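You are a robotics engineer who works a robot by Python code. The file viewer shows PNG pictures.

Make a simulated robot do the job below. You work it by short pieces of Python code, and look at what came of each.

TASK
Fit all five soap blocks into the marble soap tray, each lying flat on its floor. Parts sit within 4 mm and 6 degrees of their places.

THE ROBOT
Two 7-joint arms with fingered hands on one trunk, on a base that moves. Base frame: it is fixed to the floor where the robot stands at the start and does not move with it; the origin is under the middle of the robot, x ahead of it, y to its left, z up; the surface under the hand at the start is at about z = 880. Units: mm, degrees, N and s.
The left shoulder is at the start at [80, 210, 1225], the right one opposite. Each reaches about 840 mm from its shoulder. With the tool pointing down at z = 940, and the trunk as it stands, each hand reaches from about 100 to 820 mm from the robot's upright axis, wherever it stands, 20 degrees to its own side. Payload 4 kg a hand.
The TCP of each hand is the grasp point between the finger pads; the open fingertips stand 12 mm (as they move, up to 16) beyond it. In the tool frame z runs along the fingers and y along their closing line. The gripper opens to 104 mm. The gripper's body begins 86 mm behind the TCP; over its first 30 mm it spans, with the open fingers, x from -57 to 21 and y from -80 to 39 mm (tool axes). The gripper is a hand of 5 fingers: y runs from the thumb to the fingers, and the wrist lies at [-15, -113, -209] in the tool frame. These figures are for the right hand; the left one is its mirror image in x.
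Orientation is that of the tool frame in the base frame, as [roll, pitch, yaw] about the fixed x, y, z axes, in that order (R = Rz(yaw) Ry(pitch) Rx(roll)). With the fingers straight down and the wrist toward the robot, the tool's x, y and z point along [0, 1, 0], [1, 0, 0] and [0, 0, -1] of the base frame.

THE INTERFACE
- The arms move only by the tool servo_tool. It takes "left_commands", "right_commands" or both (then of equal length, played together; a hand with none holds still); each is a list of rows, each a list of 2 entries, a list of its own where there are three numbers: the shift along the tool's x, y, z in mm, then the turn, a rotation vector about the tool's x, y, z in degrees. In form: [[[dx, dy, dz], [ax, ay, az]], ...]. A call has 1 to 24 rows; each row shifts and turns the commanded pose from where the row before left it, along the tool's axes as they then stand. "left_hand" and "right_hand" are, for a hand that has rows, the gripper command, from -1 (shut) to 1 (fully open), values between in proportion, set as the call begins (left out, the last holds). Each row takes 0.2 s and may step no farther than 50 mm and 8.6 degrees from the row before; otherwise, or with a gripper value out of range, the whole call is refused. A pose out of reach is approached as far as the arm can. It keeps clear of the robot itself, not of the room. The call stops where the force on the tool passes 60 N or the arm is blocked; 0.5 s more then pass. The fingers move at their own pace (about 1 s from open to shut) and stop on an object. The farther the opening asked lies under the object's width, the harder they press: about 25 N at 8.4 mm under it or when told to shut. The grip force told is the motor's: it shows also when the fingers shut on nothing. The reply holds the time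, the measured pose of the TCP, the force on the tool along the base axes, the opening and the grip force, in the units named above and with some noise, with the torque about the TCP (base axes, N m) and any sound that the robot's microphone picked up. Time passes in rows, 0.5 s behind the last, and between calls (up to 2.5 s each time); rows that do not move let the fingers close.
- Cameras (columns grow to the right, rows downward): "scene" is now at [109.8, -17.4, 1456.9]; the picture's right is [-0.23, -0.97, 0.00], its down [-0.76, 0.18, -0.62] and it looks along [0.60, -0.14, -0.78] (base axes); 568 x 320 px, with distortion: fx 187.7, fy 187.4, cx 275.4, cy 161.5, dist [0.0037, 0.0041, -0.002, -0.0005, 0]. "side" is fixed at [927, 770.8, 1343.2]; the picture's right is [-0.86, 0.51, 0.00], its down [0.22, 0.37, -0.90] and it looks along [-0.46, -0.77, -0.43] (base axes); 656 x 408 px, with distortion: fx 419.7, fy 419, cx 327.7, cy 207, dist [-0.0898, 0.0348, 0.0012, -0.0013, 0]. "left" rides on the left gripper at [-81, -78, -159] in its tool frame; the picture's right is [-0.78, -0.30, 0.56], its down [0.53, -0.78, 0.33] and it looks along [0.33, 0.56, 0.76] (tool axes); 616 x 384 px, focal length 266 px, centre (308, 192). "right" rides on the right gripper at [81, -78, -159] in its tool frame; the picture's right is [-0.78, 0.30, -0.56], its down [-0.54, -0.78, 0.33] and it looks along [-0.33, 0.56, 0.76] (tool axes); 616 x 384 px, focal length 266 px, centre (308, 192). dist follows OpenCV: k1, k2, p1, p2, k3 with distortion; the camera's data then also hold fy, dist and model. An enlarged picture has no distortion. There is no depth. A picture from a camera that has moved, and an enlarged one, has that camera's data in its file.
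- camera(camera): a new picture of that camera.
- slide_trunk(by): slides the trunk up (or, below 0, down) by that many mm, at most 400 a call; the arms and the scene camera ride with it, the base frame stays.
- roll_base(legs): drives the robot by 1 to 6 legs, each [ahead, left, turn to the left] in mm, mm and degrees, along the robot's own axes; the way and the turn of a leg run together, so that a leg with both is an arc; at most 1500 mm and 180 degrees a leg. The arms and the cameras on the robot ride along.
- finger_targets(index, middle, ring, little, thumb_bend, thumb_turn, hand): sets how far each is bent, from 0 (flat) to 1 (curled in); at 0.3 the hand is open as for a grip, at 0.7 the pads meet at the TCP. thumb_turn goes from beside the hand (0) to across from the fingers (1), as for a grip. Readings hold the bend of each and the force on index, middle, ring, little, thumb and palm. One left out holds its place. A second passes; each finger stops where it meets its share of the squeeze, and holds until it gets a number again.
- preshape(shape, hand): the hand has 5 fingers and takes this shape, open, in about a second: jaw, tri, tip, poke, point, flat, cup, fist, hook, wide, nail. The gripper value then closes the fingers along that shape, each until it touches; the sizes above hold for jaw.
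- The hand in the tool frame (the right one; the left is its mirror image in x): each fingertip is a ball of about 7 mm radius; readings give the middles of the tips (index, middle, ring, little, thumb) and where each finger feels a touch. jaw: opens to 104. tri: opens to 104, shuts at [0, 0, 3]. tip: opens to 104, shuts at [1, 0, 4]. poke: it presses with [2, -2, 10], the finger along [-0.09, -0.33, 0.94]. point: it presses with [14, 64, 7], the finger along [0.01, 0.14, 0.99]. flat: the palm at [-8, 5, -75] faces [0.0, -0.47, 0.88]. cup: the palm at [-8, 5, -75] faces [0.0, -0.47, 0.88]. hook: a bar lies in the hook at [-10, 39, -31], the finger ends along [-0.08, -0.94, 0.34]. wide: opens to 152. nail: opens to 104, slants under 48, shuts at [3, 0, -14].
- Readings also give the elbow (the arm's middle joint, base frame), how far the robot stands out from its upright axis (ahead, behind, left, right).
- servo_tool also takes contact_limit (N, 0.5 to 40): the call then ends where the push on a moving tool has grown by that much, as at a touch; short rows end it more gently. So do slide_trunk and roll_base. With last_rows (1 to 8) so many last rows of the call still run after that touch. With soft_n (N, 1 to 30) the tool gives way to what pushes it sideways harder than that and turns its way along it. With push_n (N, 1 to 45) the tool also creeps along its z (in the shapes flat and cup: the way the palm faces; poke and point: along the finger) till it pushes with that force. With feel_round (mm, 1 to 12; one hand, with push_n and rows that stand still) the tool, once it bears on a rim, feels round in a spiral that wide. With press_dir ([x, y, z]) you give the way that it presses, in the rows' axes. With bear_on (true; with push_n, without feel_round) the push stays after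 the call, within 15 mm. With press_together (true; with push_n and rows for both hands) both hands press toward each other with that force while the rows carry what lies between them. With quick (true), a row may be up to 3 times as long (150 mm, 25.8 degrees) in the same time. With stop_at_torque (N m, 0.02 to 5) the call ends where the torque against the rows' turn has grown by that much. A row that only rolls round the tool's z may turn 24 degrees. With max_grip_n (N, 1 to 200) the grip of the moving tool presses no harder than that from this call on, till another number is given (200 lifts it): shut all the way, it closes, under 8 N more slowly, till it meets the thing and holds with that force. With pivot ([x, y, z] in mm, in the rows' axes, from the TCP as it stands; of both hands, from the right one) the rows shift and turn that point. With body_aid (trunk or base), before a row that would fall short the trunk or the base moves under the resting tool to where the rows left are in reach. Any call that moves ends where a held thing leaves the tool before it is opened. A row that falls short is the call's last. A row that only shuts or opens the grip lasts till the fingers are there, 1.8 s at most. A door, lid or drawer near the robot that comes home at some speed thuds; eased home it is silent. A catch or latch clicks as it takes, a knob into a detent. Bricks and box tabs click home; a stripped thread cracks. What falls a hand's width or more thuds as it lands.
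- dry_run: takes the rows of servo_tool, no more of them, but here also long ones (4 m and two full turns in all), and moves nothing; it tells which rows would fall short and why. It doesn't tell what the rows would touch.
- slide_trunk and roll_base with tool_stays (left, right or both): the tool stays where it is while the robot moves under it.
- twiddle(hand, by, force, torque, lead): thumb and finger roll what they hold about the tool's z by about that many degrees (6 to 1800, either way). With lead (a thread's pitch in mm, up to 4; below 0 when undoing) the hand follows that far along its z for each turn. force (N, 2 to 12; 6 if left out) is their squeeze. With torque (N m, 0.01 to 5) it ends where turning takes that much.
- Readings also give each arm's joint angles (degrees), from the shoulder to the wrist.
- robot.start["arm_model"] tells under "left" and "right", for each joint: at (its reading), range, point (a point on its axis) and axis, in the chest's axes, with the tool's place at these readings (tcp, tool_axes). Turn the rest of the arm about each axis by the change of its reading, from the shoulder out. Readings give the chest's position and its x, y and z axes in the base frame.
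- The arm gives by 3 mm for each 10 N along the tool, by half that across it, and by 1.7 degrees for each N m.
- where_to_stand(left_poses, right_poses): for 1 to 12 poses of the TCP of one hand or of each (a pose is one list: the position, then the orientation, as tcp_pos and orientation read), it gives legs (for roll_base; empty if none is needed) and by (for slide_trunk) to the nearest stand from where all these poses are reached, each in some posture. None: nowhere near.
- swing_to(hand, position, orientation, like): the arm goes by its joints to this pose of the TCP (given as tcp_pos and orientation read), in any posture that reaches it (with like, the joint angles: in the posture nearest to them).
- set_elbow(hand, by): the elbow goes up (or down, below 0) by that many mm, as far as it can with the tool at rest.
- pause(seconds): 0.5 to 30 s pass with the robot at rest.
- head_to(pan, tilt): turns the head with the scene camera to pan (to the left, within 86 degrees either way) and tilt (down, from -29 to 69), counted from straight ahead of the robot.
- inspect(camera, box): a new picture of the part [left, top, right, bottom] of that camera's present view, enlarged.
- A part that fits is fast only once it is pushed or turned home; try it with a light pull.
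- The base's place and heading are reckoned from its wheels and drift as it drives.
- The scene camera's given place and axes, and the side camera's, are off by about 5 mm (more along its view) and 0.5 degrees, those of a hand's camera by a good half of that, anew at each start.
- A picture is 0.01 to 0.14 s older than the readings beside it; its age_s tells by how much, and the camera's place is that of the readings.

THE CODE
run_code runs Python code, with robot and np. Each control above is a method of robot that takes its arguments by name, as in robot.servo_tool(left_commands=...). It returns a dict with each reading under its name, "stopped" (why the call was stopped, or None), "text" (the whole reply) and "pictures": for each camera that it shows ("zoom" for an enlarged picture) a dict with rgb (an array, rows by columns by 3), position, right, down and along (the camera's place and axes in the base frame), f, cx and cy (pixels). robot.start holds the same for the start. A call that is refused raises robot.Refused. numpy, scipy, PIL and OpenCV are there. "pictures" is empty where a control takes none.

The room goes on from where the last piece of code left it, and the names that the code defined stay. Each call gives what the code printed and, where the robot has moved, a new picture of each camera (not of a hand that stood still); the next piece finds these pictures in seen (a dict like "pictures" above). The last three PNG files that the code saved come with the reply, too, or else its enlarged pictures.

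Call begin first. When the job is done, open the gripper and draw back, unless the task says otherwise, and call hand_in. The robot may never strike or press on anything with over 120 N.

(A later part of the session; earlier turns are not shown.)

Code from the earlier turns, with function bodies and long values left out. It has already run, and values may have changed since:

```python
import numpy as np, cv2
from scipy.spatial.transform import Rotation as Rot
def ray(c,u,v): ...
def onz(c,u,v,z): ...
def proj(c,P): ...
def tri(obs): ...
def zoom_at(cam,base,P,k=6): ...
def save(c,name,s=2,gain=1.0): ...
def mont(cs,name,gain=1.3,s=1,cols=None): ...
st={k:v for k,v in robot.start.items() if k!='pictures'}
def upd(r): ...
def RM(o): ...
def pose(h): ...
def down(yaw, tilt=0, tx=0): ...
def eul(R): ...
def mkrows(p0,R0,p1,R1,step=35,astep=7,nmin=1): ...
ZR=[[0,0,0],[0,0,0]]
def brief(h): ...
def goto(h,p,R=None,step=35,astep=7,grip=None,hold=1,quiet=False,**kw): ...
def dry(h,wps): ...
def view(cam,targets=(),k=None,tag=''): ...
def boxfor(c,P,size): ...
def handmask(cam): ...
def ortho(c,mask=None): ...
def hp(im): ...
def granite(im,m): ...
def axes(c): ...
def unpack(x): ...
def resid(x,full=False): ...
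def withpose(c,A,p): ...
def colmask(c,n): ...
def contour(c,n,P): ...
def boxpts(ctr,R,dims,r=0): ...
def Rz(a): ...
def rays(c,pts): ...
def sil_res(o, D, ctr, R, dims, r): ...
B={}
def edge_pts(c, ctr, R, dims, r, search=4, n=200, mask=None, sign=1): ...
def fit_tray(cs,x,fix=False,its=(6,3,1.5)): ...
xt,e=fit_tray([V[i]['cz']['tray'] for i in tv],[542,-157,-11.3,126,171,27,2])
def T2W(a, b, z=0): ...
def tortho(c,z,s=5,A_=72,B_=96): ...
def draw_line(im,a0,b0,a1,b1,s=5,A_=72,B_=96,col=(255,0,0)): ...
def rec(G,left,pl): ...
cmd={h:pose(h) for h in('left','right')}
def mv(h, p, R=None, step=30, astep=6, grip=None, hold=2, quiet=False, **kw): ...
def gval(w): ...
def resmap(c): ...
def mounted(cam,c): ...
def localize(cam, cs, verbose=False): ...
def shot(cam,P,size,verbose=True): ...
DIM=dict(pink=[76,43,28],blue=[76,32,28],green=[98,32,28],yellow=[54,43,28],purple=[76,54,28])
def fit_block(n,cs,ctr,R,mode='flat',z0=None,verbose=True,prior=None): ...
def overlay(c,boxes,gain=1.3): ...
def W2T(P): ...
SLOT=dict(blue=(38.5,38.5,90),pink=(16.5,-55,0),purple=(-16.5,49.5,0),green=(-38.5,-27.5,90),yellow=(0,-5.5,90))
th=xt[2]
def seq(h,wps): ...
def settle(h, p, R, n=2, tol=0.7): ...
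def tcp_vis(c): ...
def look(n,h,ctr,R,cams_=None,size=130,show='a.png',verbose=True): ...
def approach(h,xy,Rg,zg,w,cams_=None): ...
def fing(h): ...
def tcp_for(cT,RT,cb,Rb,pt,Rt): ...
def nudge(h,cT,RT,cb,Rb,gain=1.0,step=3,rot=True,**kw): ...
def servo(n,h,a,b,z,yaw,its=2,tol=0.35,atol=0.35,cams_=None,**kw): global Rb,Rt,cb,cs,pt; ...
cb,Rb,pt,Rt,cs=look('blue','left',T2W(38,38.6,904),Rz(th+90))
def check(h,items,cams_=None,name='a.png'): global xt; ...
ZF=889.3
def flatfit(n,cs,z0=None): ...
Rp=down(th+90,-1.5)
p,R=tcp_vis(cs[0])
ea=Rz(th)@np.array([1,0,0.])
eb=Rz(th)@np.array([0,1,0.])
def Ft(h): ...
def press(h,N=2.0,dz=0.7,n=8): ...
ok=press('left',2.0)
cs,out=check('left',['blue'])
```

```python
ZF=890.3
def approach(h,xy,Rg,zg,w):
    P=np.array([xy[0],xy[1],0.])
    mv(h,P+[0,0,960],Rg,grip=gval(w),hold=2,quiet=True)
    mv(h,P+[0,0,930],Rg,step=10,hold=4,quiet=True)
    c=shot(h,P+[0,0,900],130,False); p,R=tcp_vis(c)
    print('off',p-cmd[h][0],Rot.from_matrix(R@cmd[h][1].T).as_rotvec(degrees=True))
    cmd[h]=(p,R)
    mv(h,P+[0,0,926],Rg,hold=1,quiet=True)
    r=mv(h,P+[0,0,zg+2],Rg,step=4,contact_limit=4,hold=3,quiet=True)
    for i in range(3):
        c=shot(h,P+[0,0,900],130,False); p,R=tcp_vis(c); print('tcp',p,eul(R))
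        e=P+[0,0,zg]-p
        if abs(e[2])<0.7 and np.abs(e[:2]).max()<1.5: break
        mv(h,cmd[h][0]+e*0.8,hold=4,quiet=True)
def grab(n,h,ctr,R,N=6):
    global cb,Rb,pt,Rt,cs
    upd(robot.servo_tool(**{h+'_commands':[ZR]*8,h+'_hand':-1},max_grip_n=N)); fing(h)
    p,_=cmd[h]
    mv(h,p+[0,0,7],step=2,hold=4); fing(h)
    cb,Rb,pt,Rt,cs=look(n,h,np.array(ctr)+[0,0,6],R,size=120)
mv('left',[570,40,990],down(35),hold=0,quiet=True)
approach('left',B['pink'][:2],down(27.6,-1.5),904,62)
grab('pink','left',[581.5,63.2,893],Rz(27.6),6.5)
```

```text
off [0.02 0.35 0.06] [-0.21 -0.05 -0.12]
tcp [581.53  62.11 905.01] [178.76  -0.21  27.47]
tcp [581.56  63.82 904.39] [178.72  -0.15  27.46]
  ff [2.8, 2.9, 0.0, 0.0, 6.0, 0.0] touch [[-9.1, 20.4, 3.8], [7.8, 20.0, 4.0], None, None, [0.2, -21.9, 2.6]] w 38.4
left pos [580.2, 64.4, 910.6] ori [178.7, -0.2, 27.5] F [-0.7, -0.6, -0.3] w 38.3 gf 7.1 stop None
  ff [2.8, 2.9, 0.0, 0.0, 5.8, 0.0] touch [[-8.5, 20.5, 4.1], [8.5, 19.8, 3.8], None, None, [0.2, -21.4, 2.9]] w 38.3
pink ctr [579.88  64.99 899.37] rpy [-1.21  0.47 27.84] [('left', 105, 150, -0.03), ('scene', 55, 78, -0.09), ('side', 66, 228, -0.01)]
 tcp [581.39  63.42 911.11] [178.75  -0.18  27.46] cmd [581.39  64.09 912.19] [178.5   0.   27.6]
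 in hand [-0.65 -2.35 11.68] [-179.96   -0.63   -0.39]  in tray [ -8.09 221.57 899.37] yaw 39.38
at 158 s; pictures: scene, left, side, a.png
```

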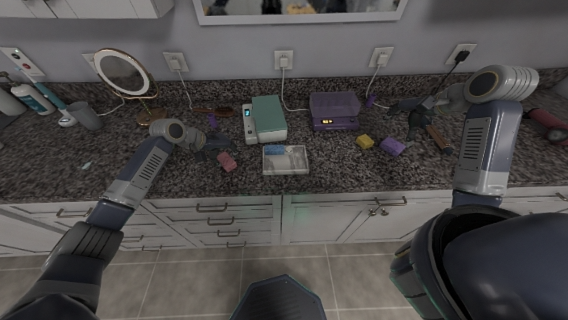

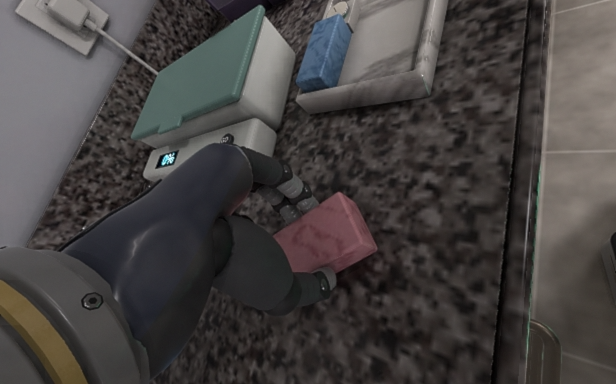

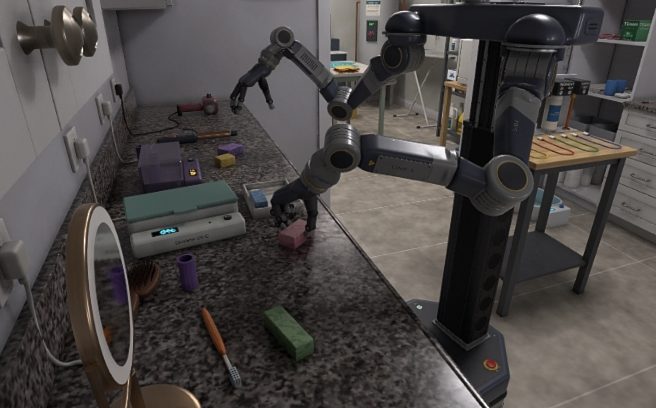

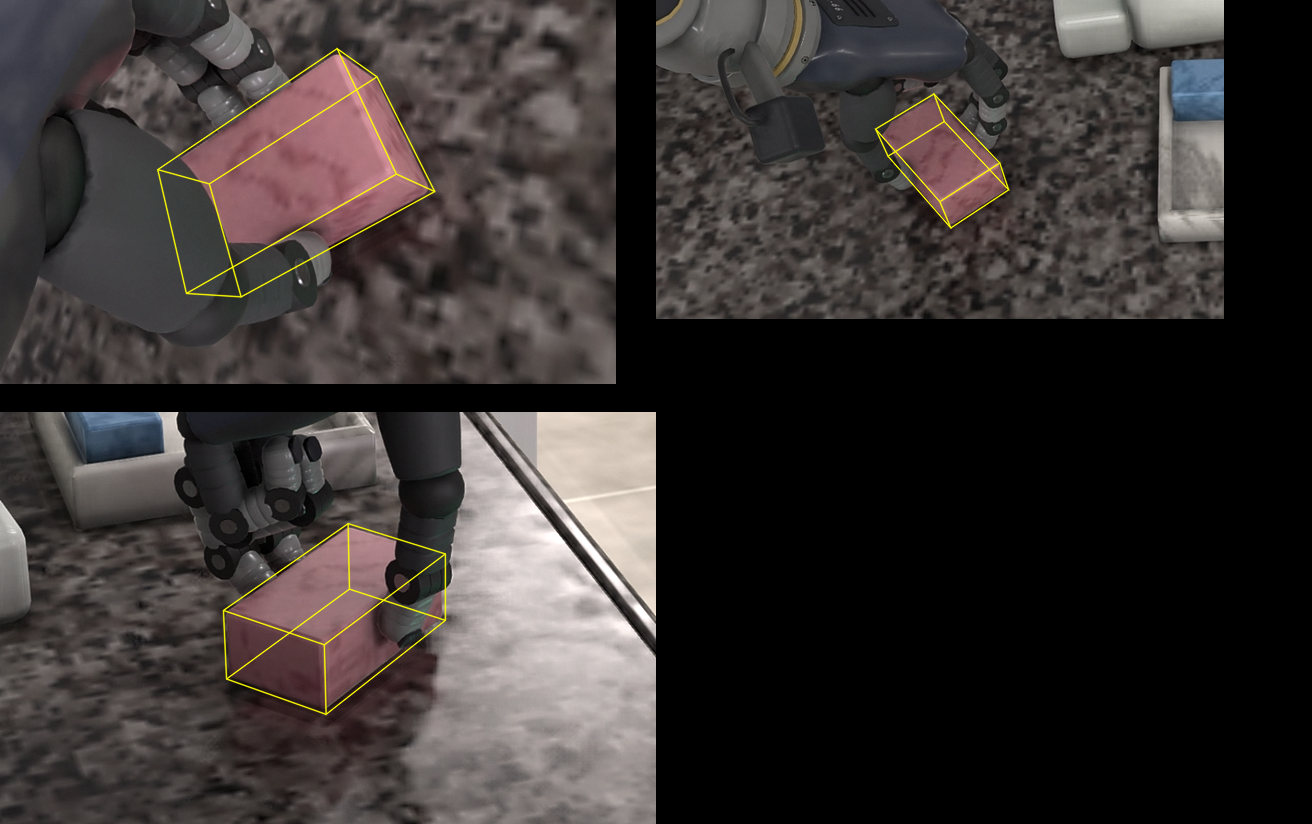

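```python
def carry(n,h,a,b,z,yaw,zc=968,via=()):
    global cb,Rb,pt,Rt,cs
    p,R=cmd[h]
    r=mv(h,p+[0,0,15],step=5,hold=0,quiet=True)
    if r['stopped']: return r
    r=mv(h,[p[0],p[1],zc],step=10,hold=0,quiet=True)
    if r['stopped']: return r
    cT=T2W(a,b,z);RT=Rz(xt[2]+yaw)
    p1,R1=tcp_for(cT,RT,cb,Rb,pt,Rt); print('to',p1,eul(R1))
    for q,Rq in via:
        r=mv(h,q,Rq,step=18,astep=3,hold=0,quiet=True)
        if r['stopped']: return r
    r=mv(h,[p1[0],p1[1],zc],R1,step=18,astep=3,hold=1,quiet=True)
    if r['stopped']: return r
    r=mv(h,p1,R1,step=6,hold=4); fing(h)
    cb,Rb,pt,Rt,cs=look(n,h,cT,RT,size=130)
    return r
r=carry('pink','left',16,-55,942,0)
if not r['stopped']:
    r=servo('pink','left',16,-55.2,933,0,its=1)
    r=servo('pink','left',16,-55.2,927,0,its=3,contact_limit=2.5)
mont(cs,'b.png',cols=2)
```

```text
to [ 548.16 -213.2   953.69] [179.96  -0.63 -11.93]
left pos [548.4, -214.0, 951.0] ori [179.9, -0.6, -11.7] F [0.7, -0.1, -1.0] w 38.9 gf 6.3 stop None
  ff [2.7, 3.4, 0.0, 0.0, 6.0, 0.0] touch [[-7.5, 19.8, 4.1], [7.9, 20.1, 3.8], None, None, [-0.5, -22.8, 3.7]] w 38.9
pink ctr [ 548.28 -211.92  940.94] rpy [  1.85   1.01 -11.8 ] [('left', 94, 136, -0.06), ('scene', 63, 90, -0.18), ('side', 110, 153, -0.03)]
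 tcp [ 548.14 -214.53  951.82] [179.82  -0.48 -11.73] cmd [ 548.16 -213.2   953.69] [179.96  -0.63 -11.93]
 in hand [-0.48 -2.62 10.87] [-177.97   -1.49    0.07]  in tray [ 16.37 -56.06 940.94] yaw -0.25
block [ 15.42 -54.26 933.32] ang [-0.02  0.31  0.27] inhand [-0.37 -2.53 10.99] F [-0.3, 0.0, -1.4] ff [3.2, 2.9, 0.1, 0.0, 6.1, 0.0]
block [ 16.22 -55.59 926.96] ang [-0.37 -0.13  0.32] inhand [-0.36 -2.53 11.12] F [0.1, -0.1, -0.2] ff [3.2, 2.9, 0.1, 0.1, 6.2, 0.0]
block [ 16.52 -55.4  927.53] ang [ 0.18 -0.01 -0.3 ] inhand [-0.38 -2.47 11.1 ] F [0.0, -0.4, -1.2] ff [3.2, 2.8, 0.0, 0.1, 6.1, 0.0]
block [ 15.34 -54.24 926.37] ang [ 0.24 -0.1  -0.14] inhand [-0.33 -2.54 11.07] F [0.3, 0.3, -1.6] ff [3.2, 2.9, 0.0, 0.1, 6.1, 0.1]
at 172 s; pictures: scene, left, side, a.png, b.png
```

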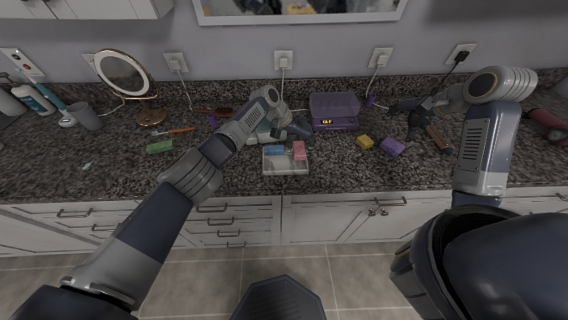

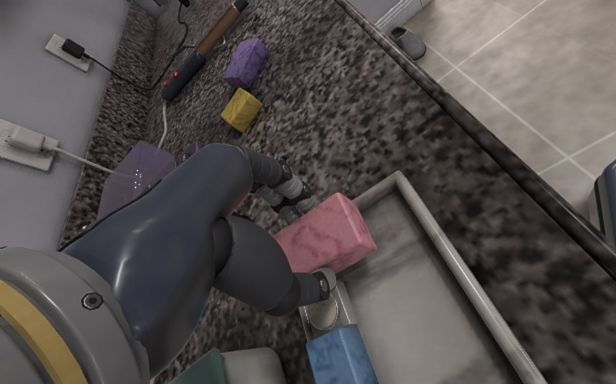

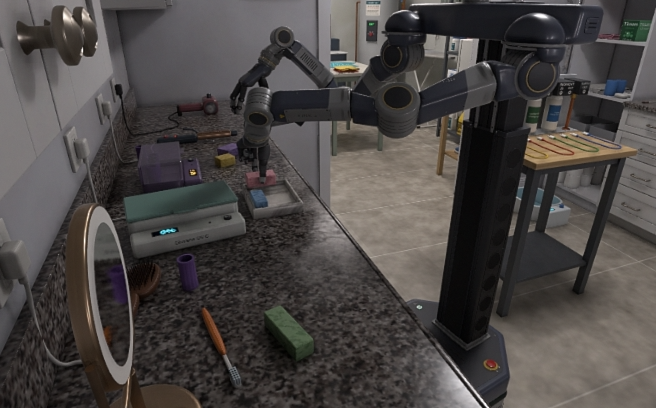

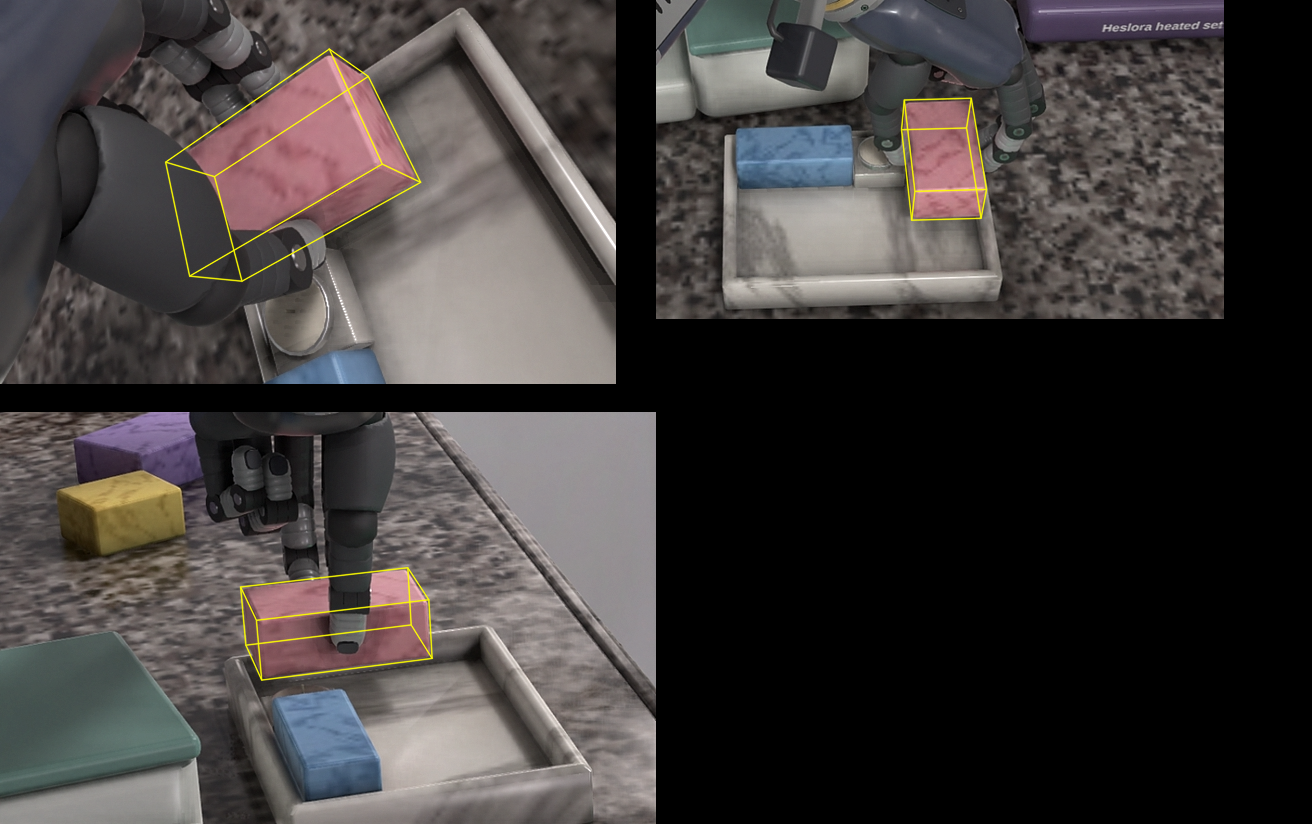

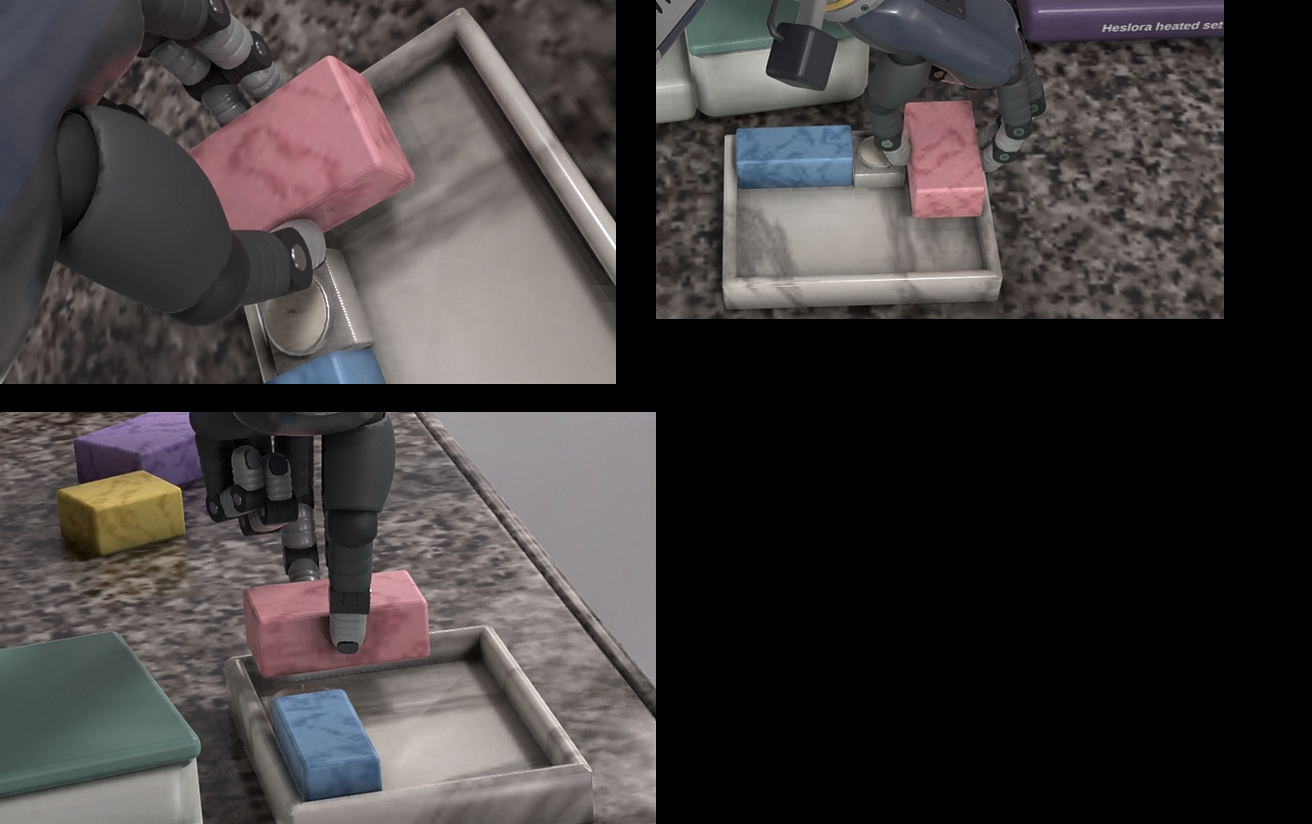

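```python
for zz in (922.5,920,917,914,911):
    r=servo('pink','left',16,-55.2,zz,0,its=1,contact_limit=2.5,gain=0.5,step=1.5)
    if r['stopped']: break
mont(cs,'b.png',cols=2)
```

```text
block [ 15.96 -54.79 922.88] ang [-0.37  0.09  0.3 ] inhand [-0.36 -2.57 11.04] F [-0.4, 0.9, -1.0] ff [3.2, 2.9, 0.0, 0.0, 6.1, 0.0]
block [ 15.79 -55.69 920.93] ang [ 0.31  0.09 -0.16] inhand [-0.39 -2.57 10.99] F [1.3, 0.0, -0.5] ff [3.3, 2.9, 0.0, 0.1, 6.2, 0.1]
block [ 15.91 -54.73 916.36] ang [-0.21 -0.02  0.14] inhand [-0.39 -2.69 11.07] F [0.6, -0.3, -1.5] ff [3.2, 2.9, 0.0, 0.1, 6.1, 0.0]
block [ 15.85 -54.94 913.93] ang [ 0.13 -0.84  0.09] inhand [-0.24 -2.84 10.96] F [0.3, 1.1, -0.6] ff [2.7, 2.4, 0.0, 0.1, 6.6, 0.0]
block [ 16.17 -54.91 910.89] ang [ 0.15 -1.34  0.05] inhand [-0.36 -2.84 10.95] F [-0.2, 0.8, -0.9] ff [2.8, 2.8, 0.0, 0.0, 6.4, 0.1]
at 180 s; pictures: scene, left, side, a.png, b.png
```

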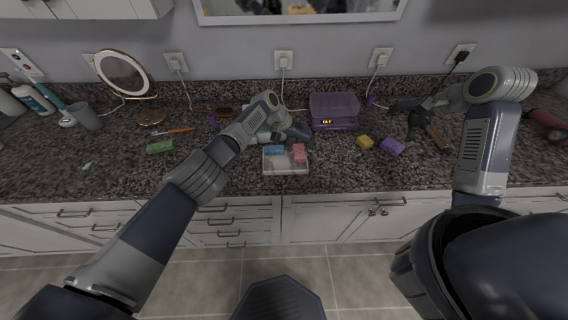

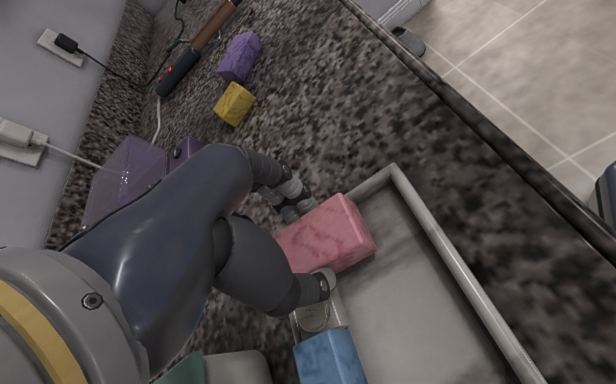

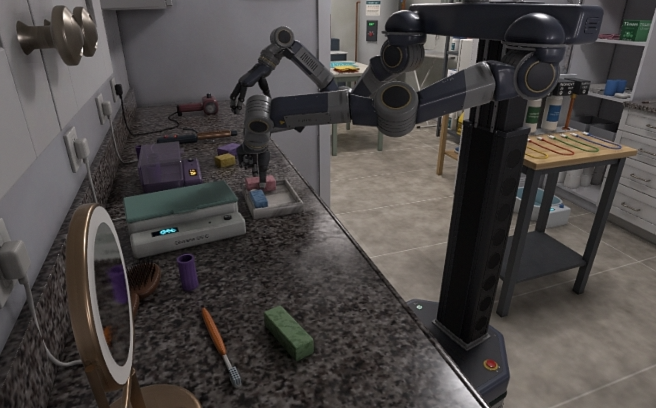

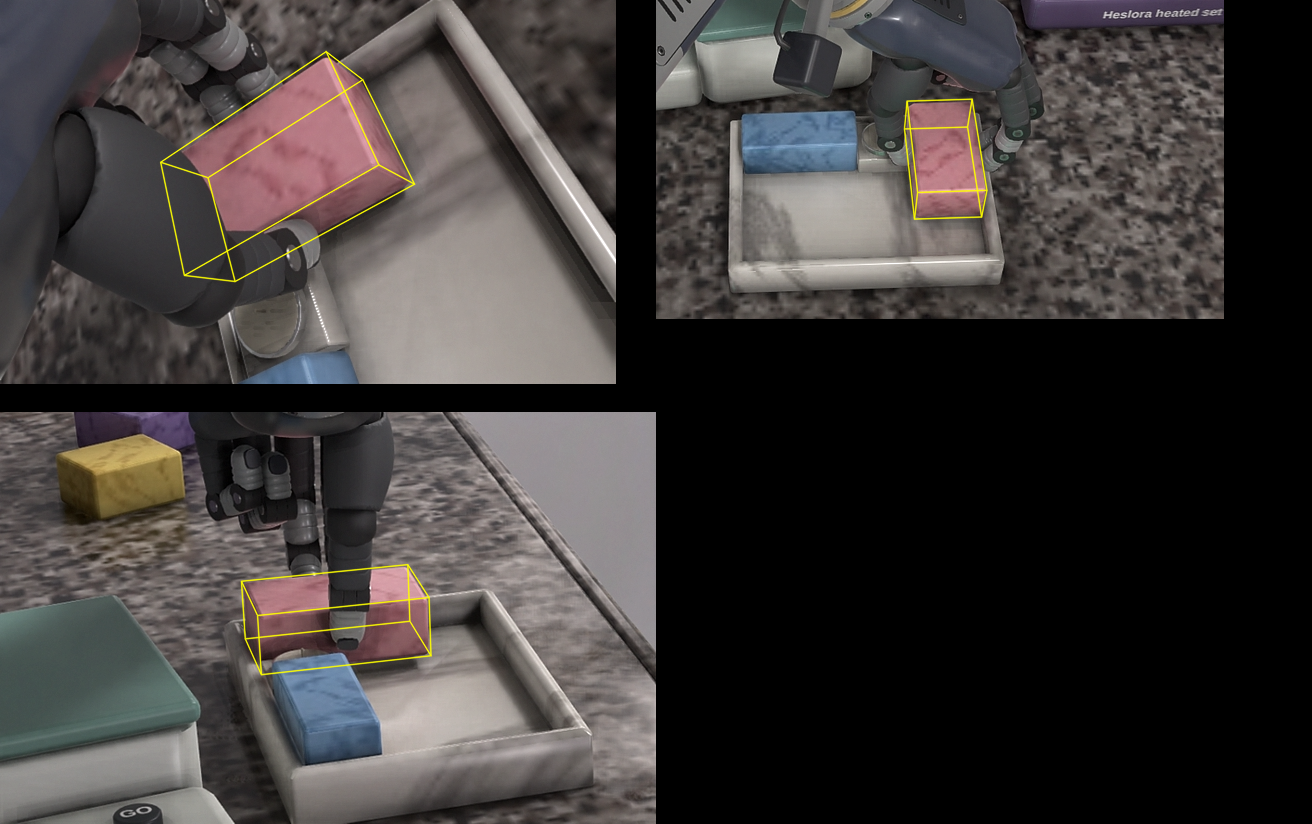

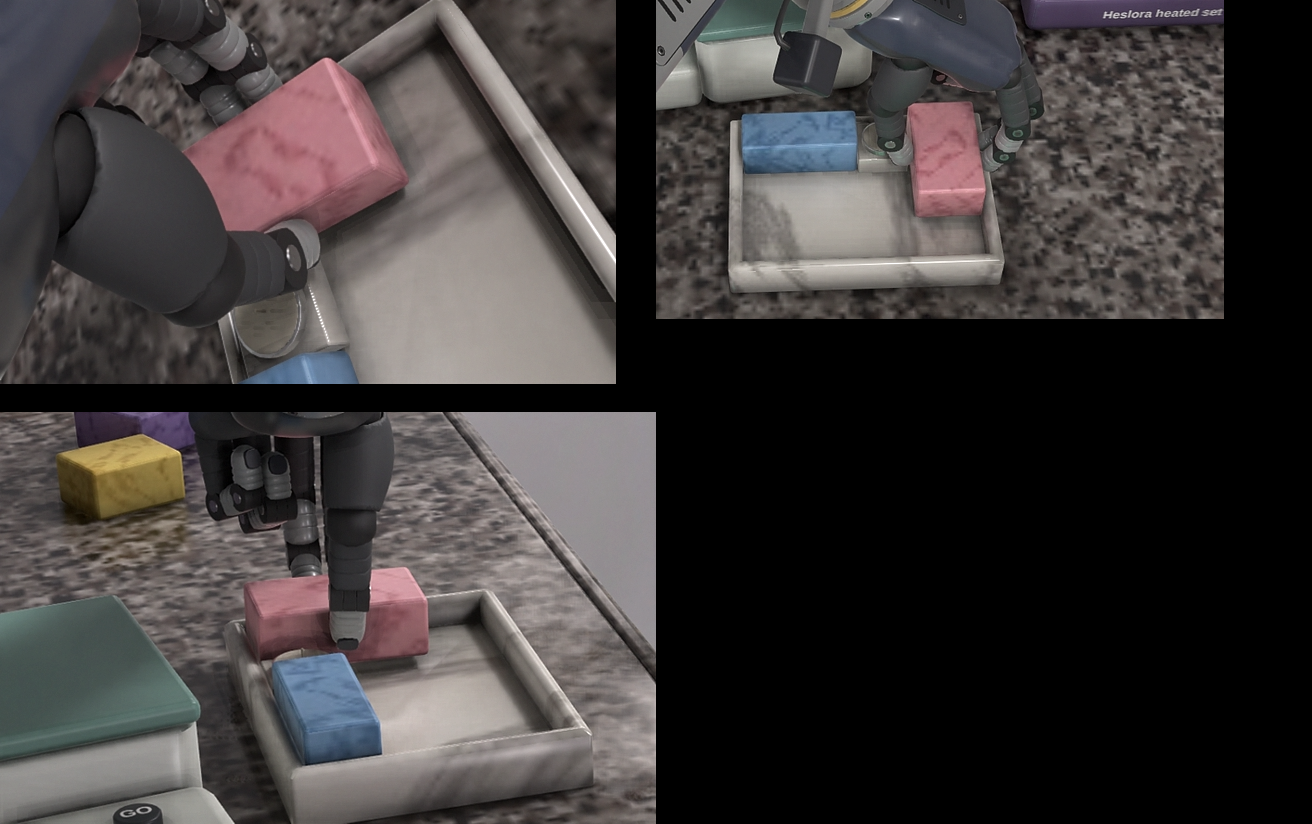

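```python
def lower(h,d=7,lim=2.5):
    p,R=cmd[h]
    r=mv(h,p+[0,0,-d],step=1,contact_limit=lim,hold=2); fing(h)
    c=shot(h,p,130,False); print('tcp',W2T(tcp_vis(c)[0]))
def release(h,w):
    p,R=cmd[h]
    mv(h,p+[0,0,0.5],grip=gval(w),hold=5,quiet=True); fing(h)
    mv(h,p+[0,0,30],step=4,hold=0,contact_limit=4)
lower('left',7)
release('left',51)
Rp=down(th,-1.5)
mv('left',T2W(14,-54,950),Rp,hold=1,quiet=True)
cs,out=check('left',['blue','pink'])
```

```text
left pos [549.0, -212.7, 917.3] ori [178.1, -1.2, -12.0] F [-0.9, 1.3, 1.6] w 38.7 gf 6.7 stop stopped in row 7 (left hand): the force on the tool changed by as much as was asked; the commanded pose now lies on the row's line, as far along as the tool got
  ff [4.4, 2.5, 0.0, 0.0, 6.7, 0.0] touch [[-10.3, 22.0, 6.3], [8.6, 19.6, 3.4], None, None, [-0.4, -23.2, 3.0]] w 38.7
tcp [ 16.34 -57.64 917.48]
  ff [0.0, 0.1, 0.1, 0.0, 0.2, 0.0] touch [[-10.3, 22.0, 6.3], [8.6, 19.6, 3.4], None, None, [-0.4, -23.2, 3.0]] w 50.7
left pos [548.6, -213.0, 947.9] ori [178.2, -1.2, -12.1] F [0.6, 0.6, -0.2] w 50.7 gf 0.0 stop None
blue in tray [ 39.17  38.79 904.8 ] vs (38.5, 38.5) ang [ 0.19 -0.01 -0.22]
pink in tray [ 15.91 -54.84 904.83] vs (16.5, -55) ang [ 0.23  0.03 -0.69]
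tray [ 543.62 -153.62  -11.51] moved [0.15 0.09 0.04] 0.08
at 186 s; pictures: scene, left, side, a.png
```

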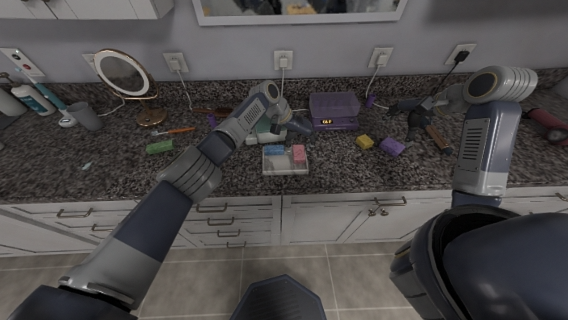

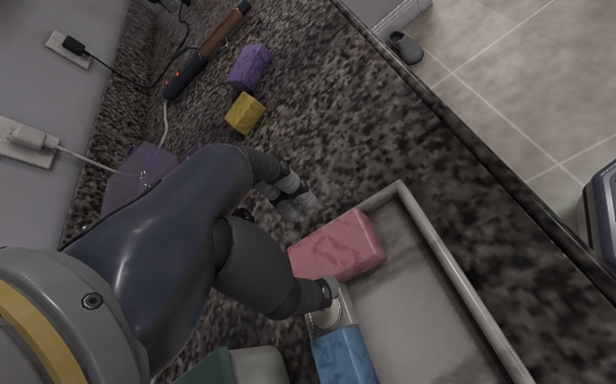

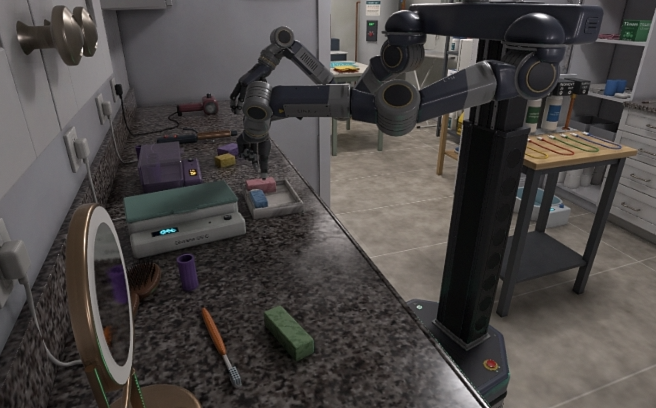

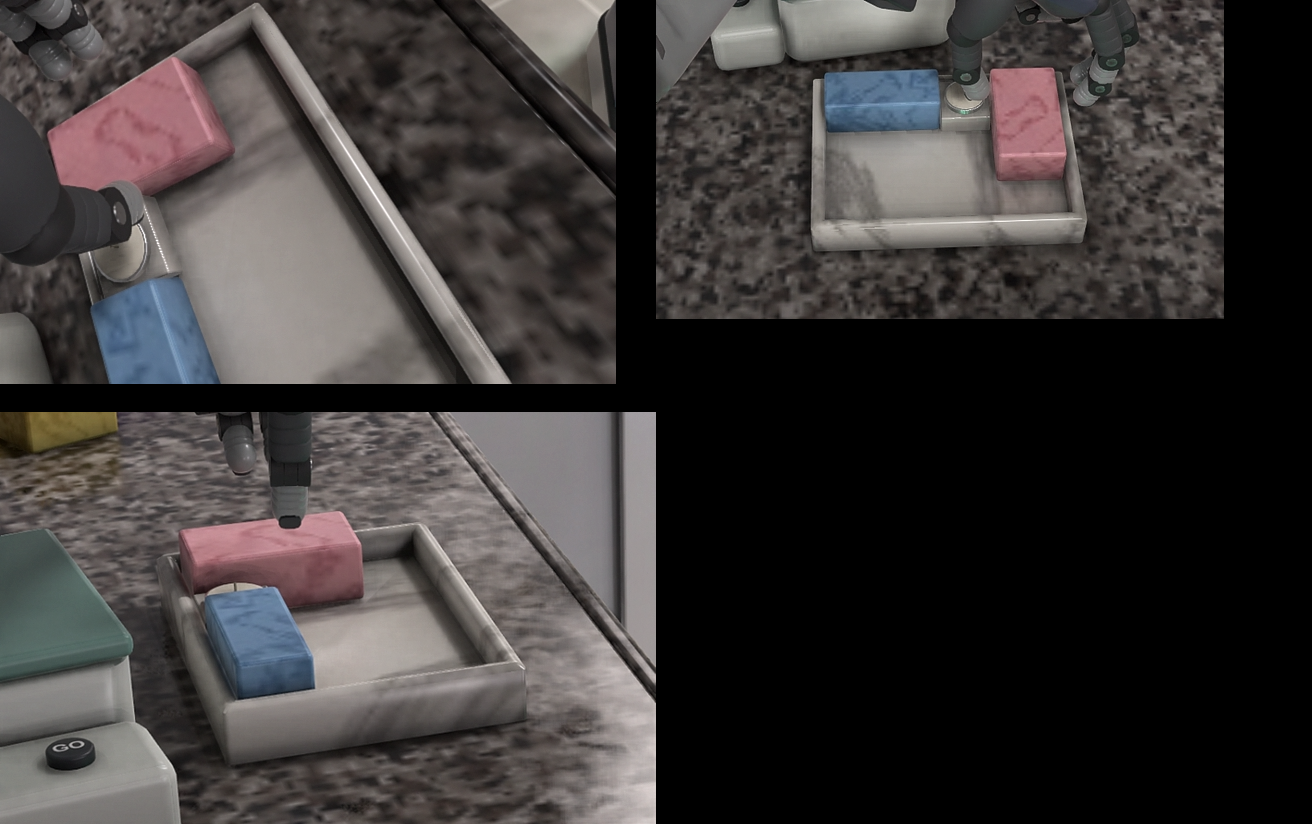

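```python
def drag(h,a,b,Rp,da,db,n=4,N=2.0):
    mv(h,T2W(a,b,950),Rp,grip=gval(4),hold=5,quiet=True)
    mv(h,T2W(a,b,938),Rp,step=4,hold=3,quiet=True)
    c=shot(h,T2W(a,b,915),130,False); p,R=tcp_vis(c); print('tcp',W2T(p)); cmd[h]=(p,R)
    r=mv(h,T2W(a,b,932.5),Rp,step=1.5,contact_limit=2.5,hold=2,quiet=True)
    if press(h,N):
        for i in range(n):
            mv(h,cmd[h][0]+ea*da+eb*db,hold=4,quiet=True); print(' drag',W2T(st[h+'_tcp_pos']),Ft(h),st[h+'_finger forces'])
            if np.linalg.norm(Ft(h)[:2])>4: break
    mv(h,cmd[h][0]+[0,0,8],step=2,hold=0,quiet=True);mv(h,cmd[h][0]+[0,0,40],step=10,hold=0,quiet=True)
drag('left',13,-53,Rp,0.9,-0.55,n=5)
mv('left',[545,-100,1000],down(30),grip=gval(60),hold=3)
cs,out=check('left',['blue','pink'])
```

```text
tcp [ 11.96 -54.43 938.07]
left pos [546.2, -206.1, 932.6] ori [178.3, -0.1, -11.1] F [0.1, -0.7, 1.1] w 4.2 gf 0.0 stop stopped in row 5 (left hand): the force on the tool changed by as much as was asked; the commanded pose now lies on the row's line, as far along as the tool got
[ 13.17 -50.78 932.2 ] [-0.5  0.7  1.3] [0.0, 0.0, 0.0, 0.0, 1.4, 0.0]
[ 12.91 -51.03 932.7 ] [-0.6 -0.1  3.2] [0.0, 0.1, 0.0, 0.0, 3.4, 0.0]
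 drag [ 14.13 -52.01 932.3 ] [-1.1  0.6  3.9] [0.0, 0.0, 0.0, 0.1, 3.6, 0.0]
 drag [ 14.59 -52.73 933.2 ] [0.4 0.7 3.5] [0.1, 0.0, 0.0, 0.0, 3.0, 0.0]
 drag [ 16.42 -51.74 932.7 ] [-0.9  0.9  2.3] [0.0, 0.0, 0.0, 0.0, 2.7, 0.1]
 drag [ 15.94 -53.88 932.1 ] [-0.6  0.4  4.4] [0.0, 0.0, 0.1, 0.1, 4.1, 0.0]
 drag [ 18.87 -54.72 933.2 ] [0.1 0.9 2.6] [0.1, 0.0, 0.1, 0.1, 2.9, 0.0]
left pos [545.7, -102.7, 999.7] ori [179.8, -0.1, 29.8] F [-0.1, -0.7, 0.0] w 58.8 gf 0.1 stop None
blue in tray [ 39.23  38.52 904.32] vs (38.5, 38.5) ang [-0.45 -2.08 -0.27]
pink in tray [ 16.26 -55.02 904.81] vs (16.5, -55) ang [-0.33  1.   -0.67]
tray [ 543.58 -153.56  -11.51] moved [0.12 0.16 0.03] 0.12
at 205 s; pictures: scene, left, side, a.png
```

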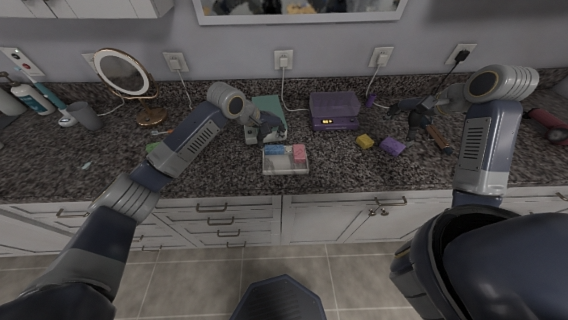

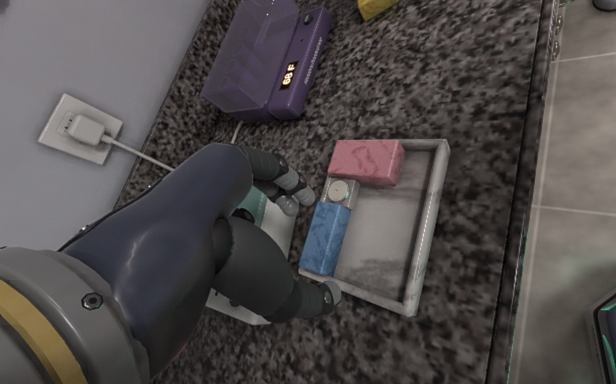

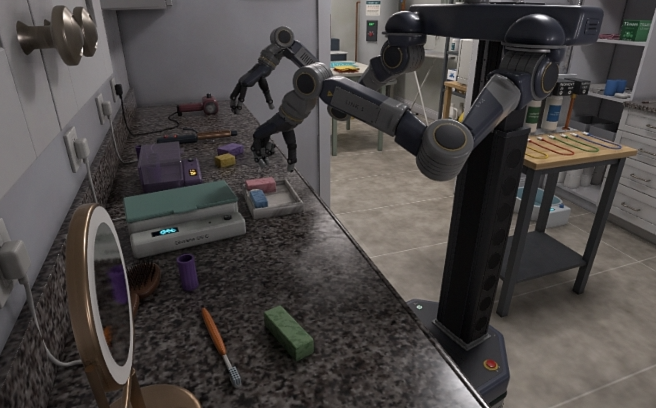

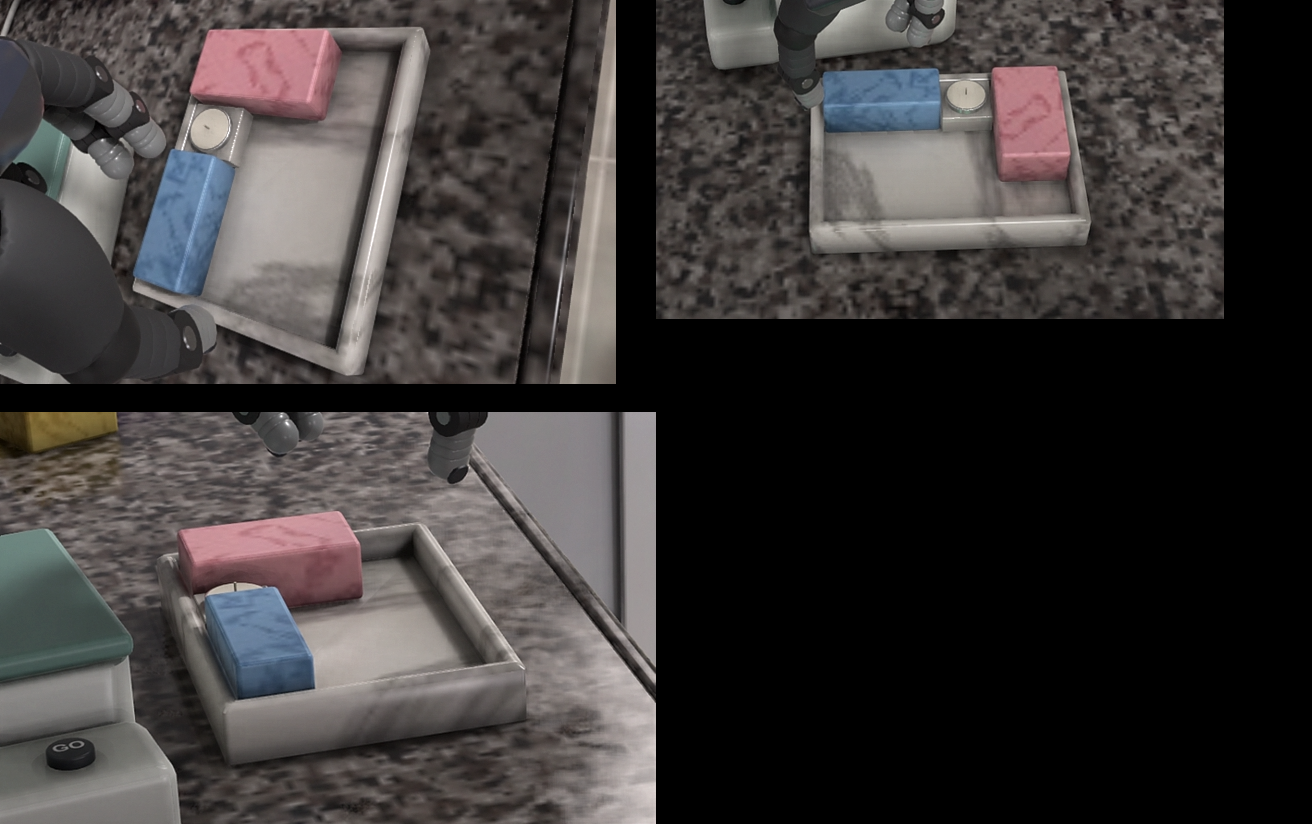

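```python
upd(robot.preshape(shape='poke',hand='left')); print(st['left_fingertips'])
Rp=down(th+10)
tip=np.array(st['left_fingertips'][0])
def tcp_tip(P,R,tip): return np.array(P)-R@tip
mv('left',tcp_tip(T2W(-36,-52,965),Rp,tip),Rp,hold=1)
mv('left',tcp_tip(T2W(-36,-52,930),Rp,tip),Rp,step=8,hold=3)
c=shot('left',T2W(-30,-52,915),130,False); p,R=tcp_vis(c); cmd['left']=(p,R)
print([W2T(p+R@np.array(t)) for t in st['left_fingertips']])
cs=[c]+[shot(k,T2W(-30,-52,925),150,False) for k in('scene','side')]
mont(cs,'a.png',cols=2)
```

```text
[[-2.2, 3.3, 3.4], [9.4, -2.7, -45.4], [24.6, -7.1, -50.2], [39.2, -8.8, -56.3], [-12.2, 0.5, -36.9]]
left pos [500.4, -194.2, 970.1] ori [-179.8, 0.0, -1.8] F [-0.1, 0.5, 0.0] w 0.1 gf 0.1 stop None
left pos [500.7, -194.3, 933.0] ori [-179.8, 0.0, -1.7] F [0.2, 0.2, -0.5] w 0.1 gf 0.0 stop None
[array([-35.62, -49.9 , 930.59]), array([-25.79, -42.97, 980.19]), array([-11.16, -37.73, 989.88]), array([  2.01, -32.83, 995.97]), array([-39.76, -46.17, 975.51])]
at 210 s; pictures: scene, left, side, a.png
```

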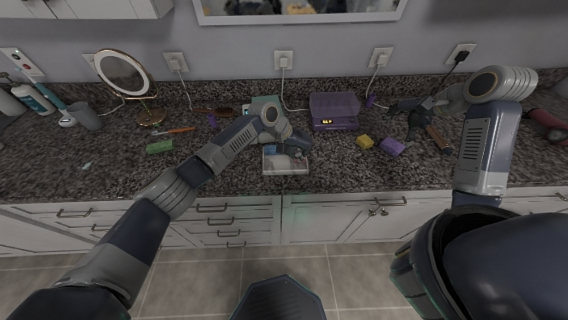

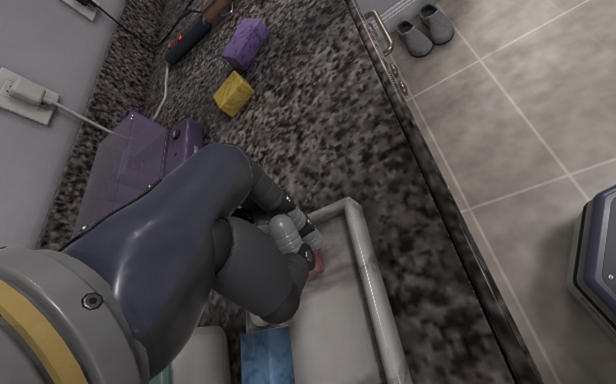

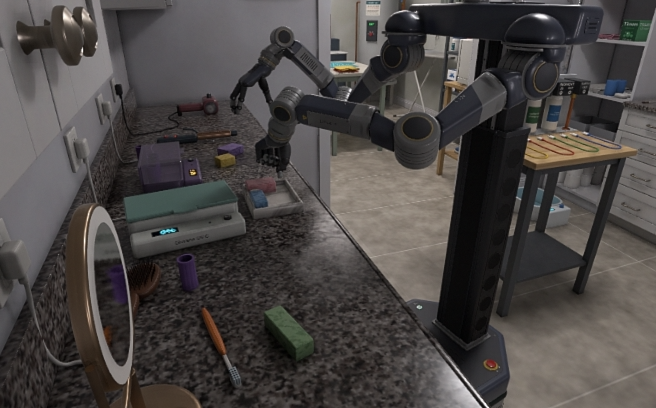

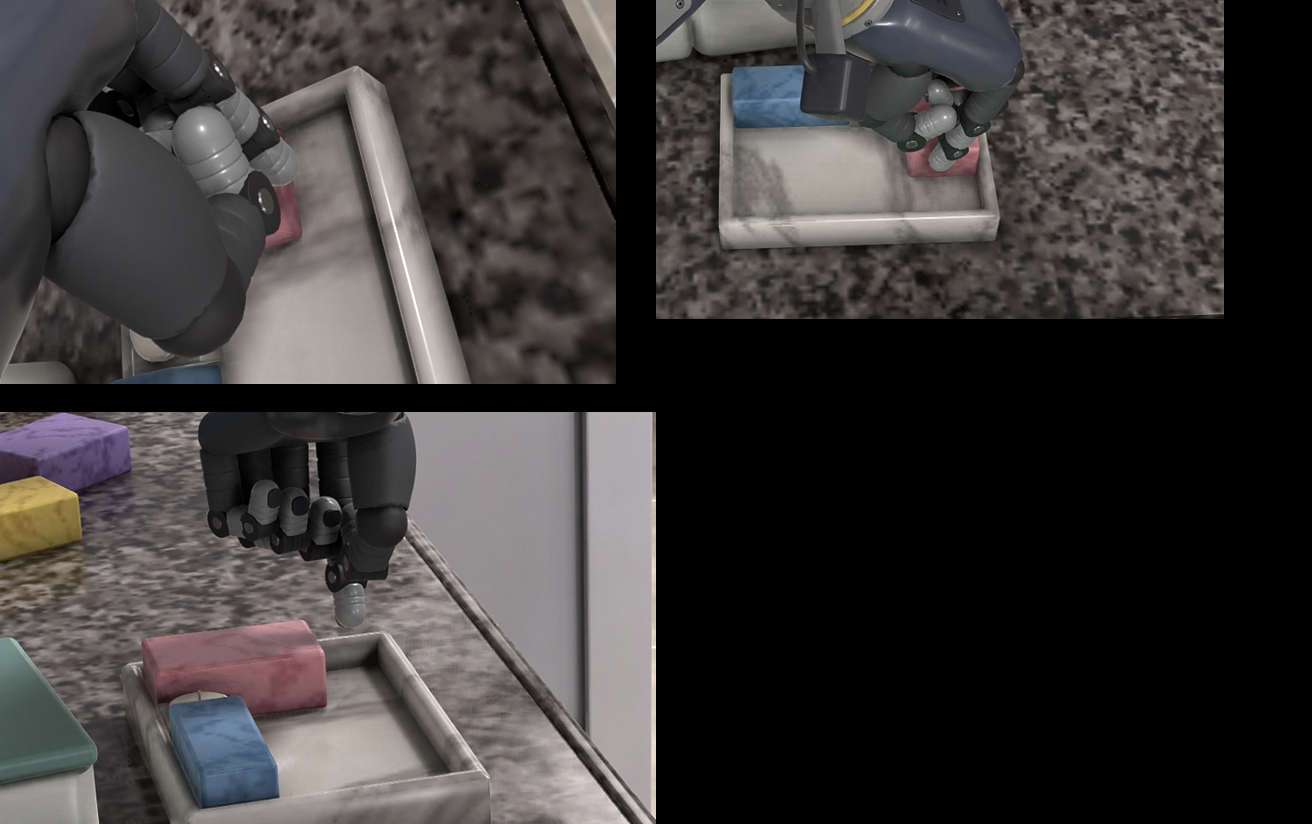

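```python
def push(h,d,N=1.8,n=12,s=0.8):
    for i in range(n):
        mv(h,cmd[h][0]+d*s,hold=3,quiet=True); ff=st[h+'_finger forces']
        print(' push',W2T(st[h+'_tcp_pos']),Ft(h),ff)
        if max(ff)>N: break
mv('left',tcp_tip(T2W(-35,-52,910),Rp,tip),Rp,step=3,hold=2,contact_limit=3)
mv('left',cmd['left'][0]+ea*2.5,hold=1,quiet=True)
push('left',ea)
mv('left',cmd['left'][0]-ea*5,step=2.5,hold=0,quiet=True);mv('left',cmd['left'][0]+[0,0,50],step=10,hold=0,quiet=True)
mv('left',[545,-80,1000],down(30),hold=3)
upd(robot.preshape(shape='tri',hand='left'))
cs,out=check('left',['blue','pink'])
```

```text
left pos [500.3, -195.9, 911.2] ori [179.7, 0.1, -1.2] F [0.1, 0.3, -0.5] w 0.1 gf 0.2 stop None
 push [-29.16 -50.44 911.9 ] [-0.2 -0.2 -0.2] [0.1, 0.0, 0.0, 0.0, 0.0, 0.0]
 push [-28.81 -50.16 911.1 ] [-0.   0.1 -0.1] [0.0, 0.1, 0.0, 0.0, 0.1, 0.0]
 push [-27.34 -49.35 911.4 ] [0.1 0.4 0.5] [0.0, 0.0, 0.0, 0.0, 0.0, 0.0]
 push [-27.42 -49.47 911.2 ] [0.4 0.3 0.6] [0.0, 0.0, 0.0, 0.0, 0.1, 0.0]
 push [-27.32 -49.45 911.4 ] [-0.1 -0.4  0.3] [0.0, 0.0, 0.1, 0.0, 0.0, 0.0]
 push [-25.53 -49.7  911.6 ] [-0.7  0.4 -0.4] [0.0, 0.0, 0.0, 0.0, 0.0, 0.0]
 push [-25.16 -49.52 911.8 ] [-0.6 -0.   0.1] [0.4, 0.0, 0.0, 0.0, 0.0, 0.0]
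 push [-22.83 -48.94 911.8 ] [-0.4 -0.1 -0.4] [0.3, 0.0, 0.0, 0.1, 0.0, 0.0]
 push [-23.53 -49.5  912.  ] [-2.   0.3  0.2] [1.4, 0.1, 0.1, 0.1, 0.0, 0.0]
 push [-23.4  -49.16 912.3 ] [-3.6  1.5  0.5] [3.4, 0.0, 0.1, 0.0, 0.2, 0.0]
left pos [543.2, -80.9, 997.6] ori [179.8, 0.0, 30.1] F [0.0, -0.3, -0.1] w 0.1 gf 0.1 stop None
blue in tray [ 39.4   38.45 904.29] vs (38.5, 38.5) ang [-0.57 -1.65 -0.12]
pink in tray [ 17.71 -55.35 904.95] vs (16.5, -55) ang [0.46 0.14 0.29]
tray [ 543.82 -153.86  -11.34] moved [ 0.35 -0.15  0.2 ] 0.1
at 227 s; pictures: scene, left, side, a.png
```

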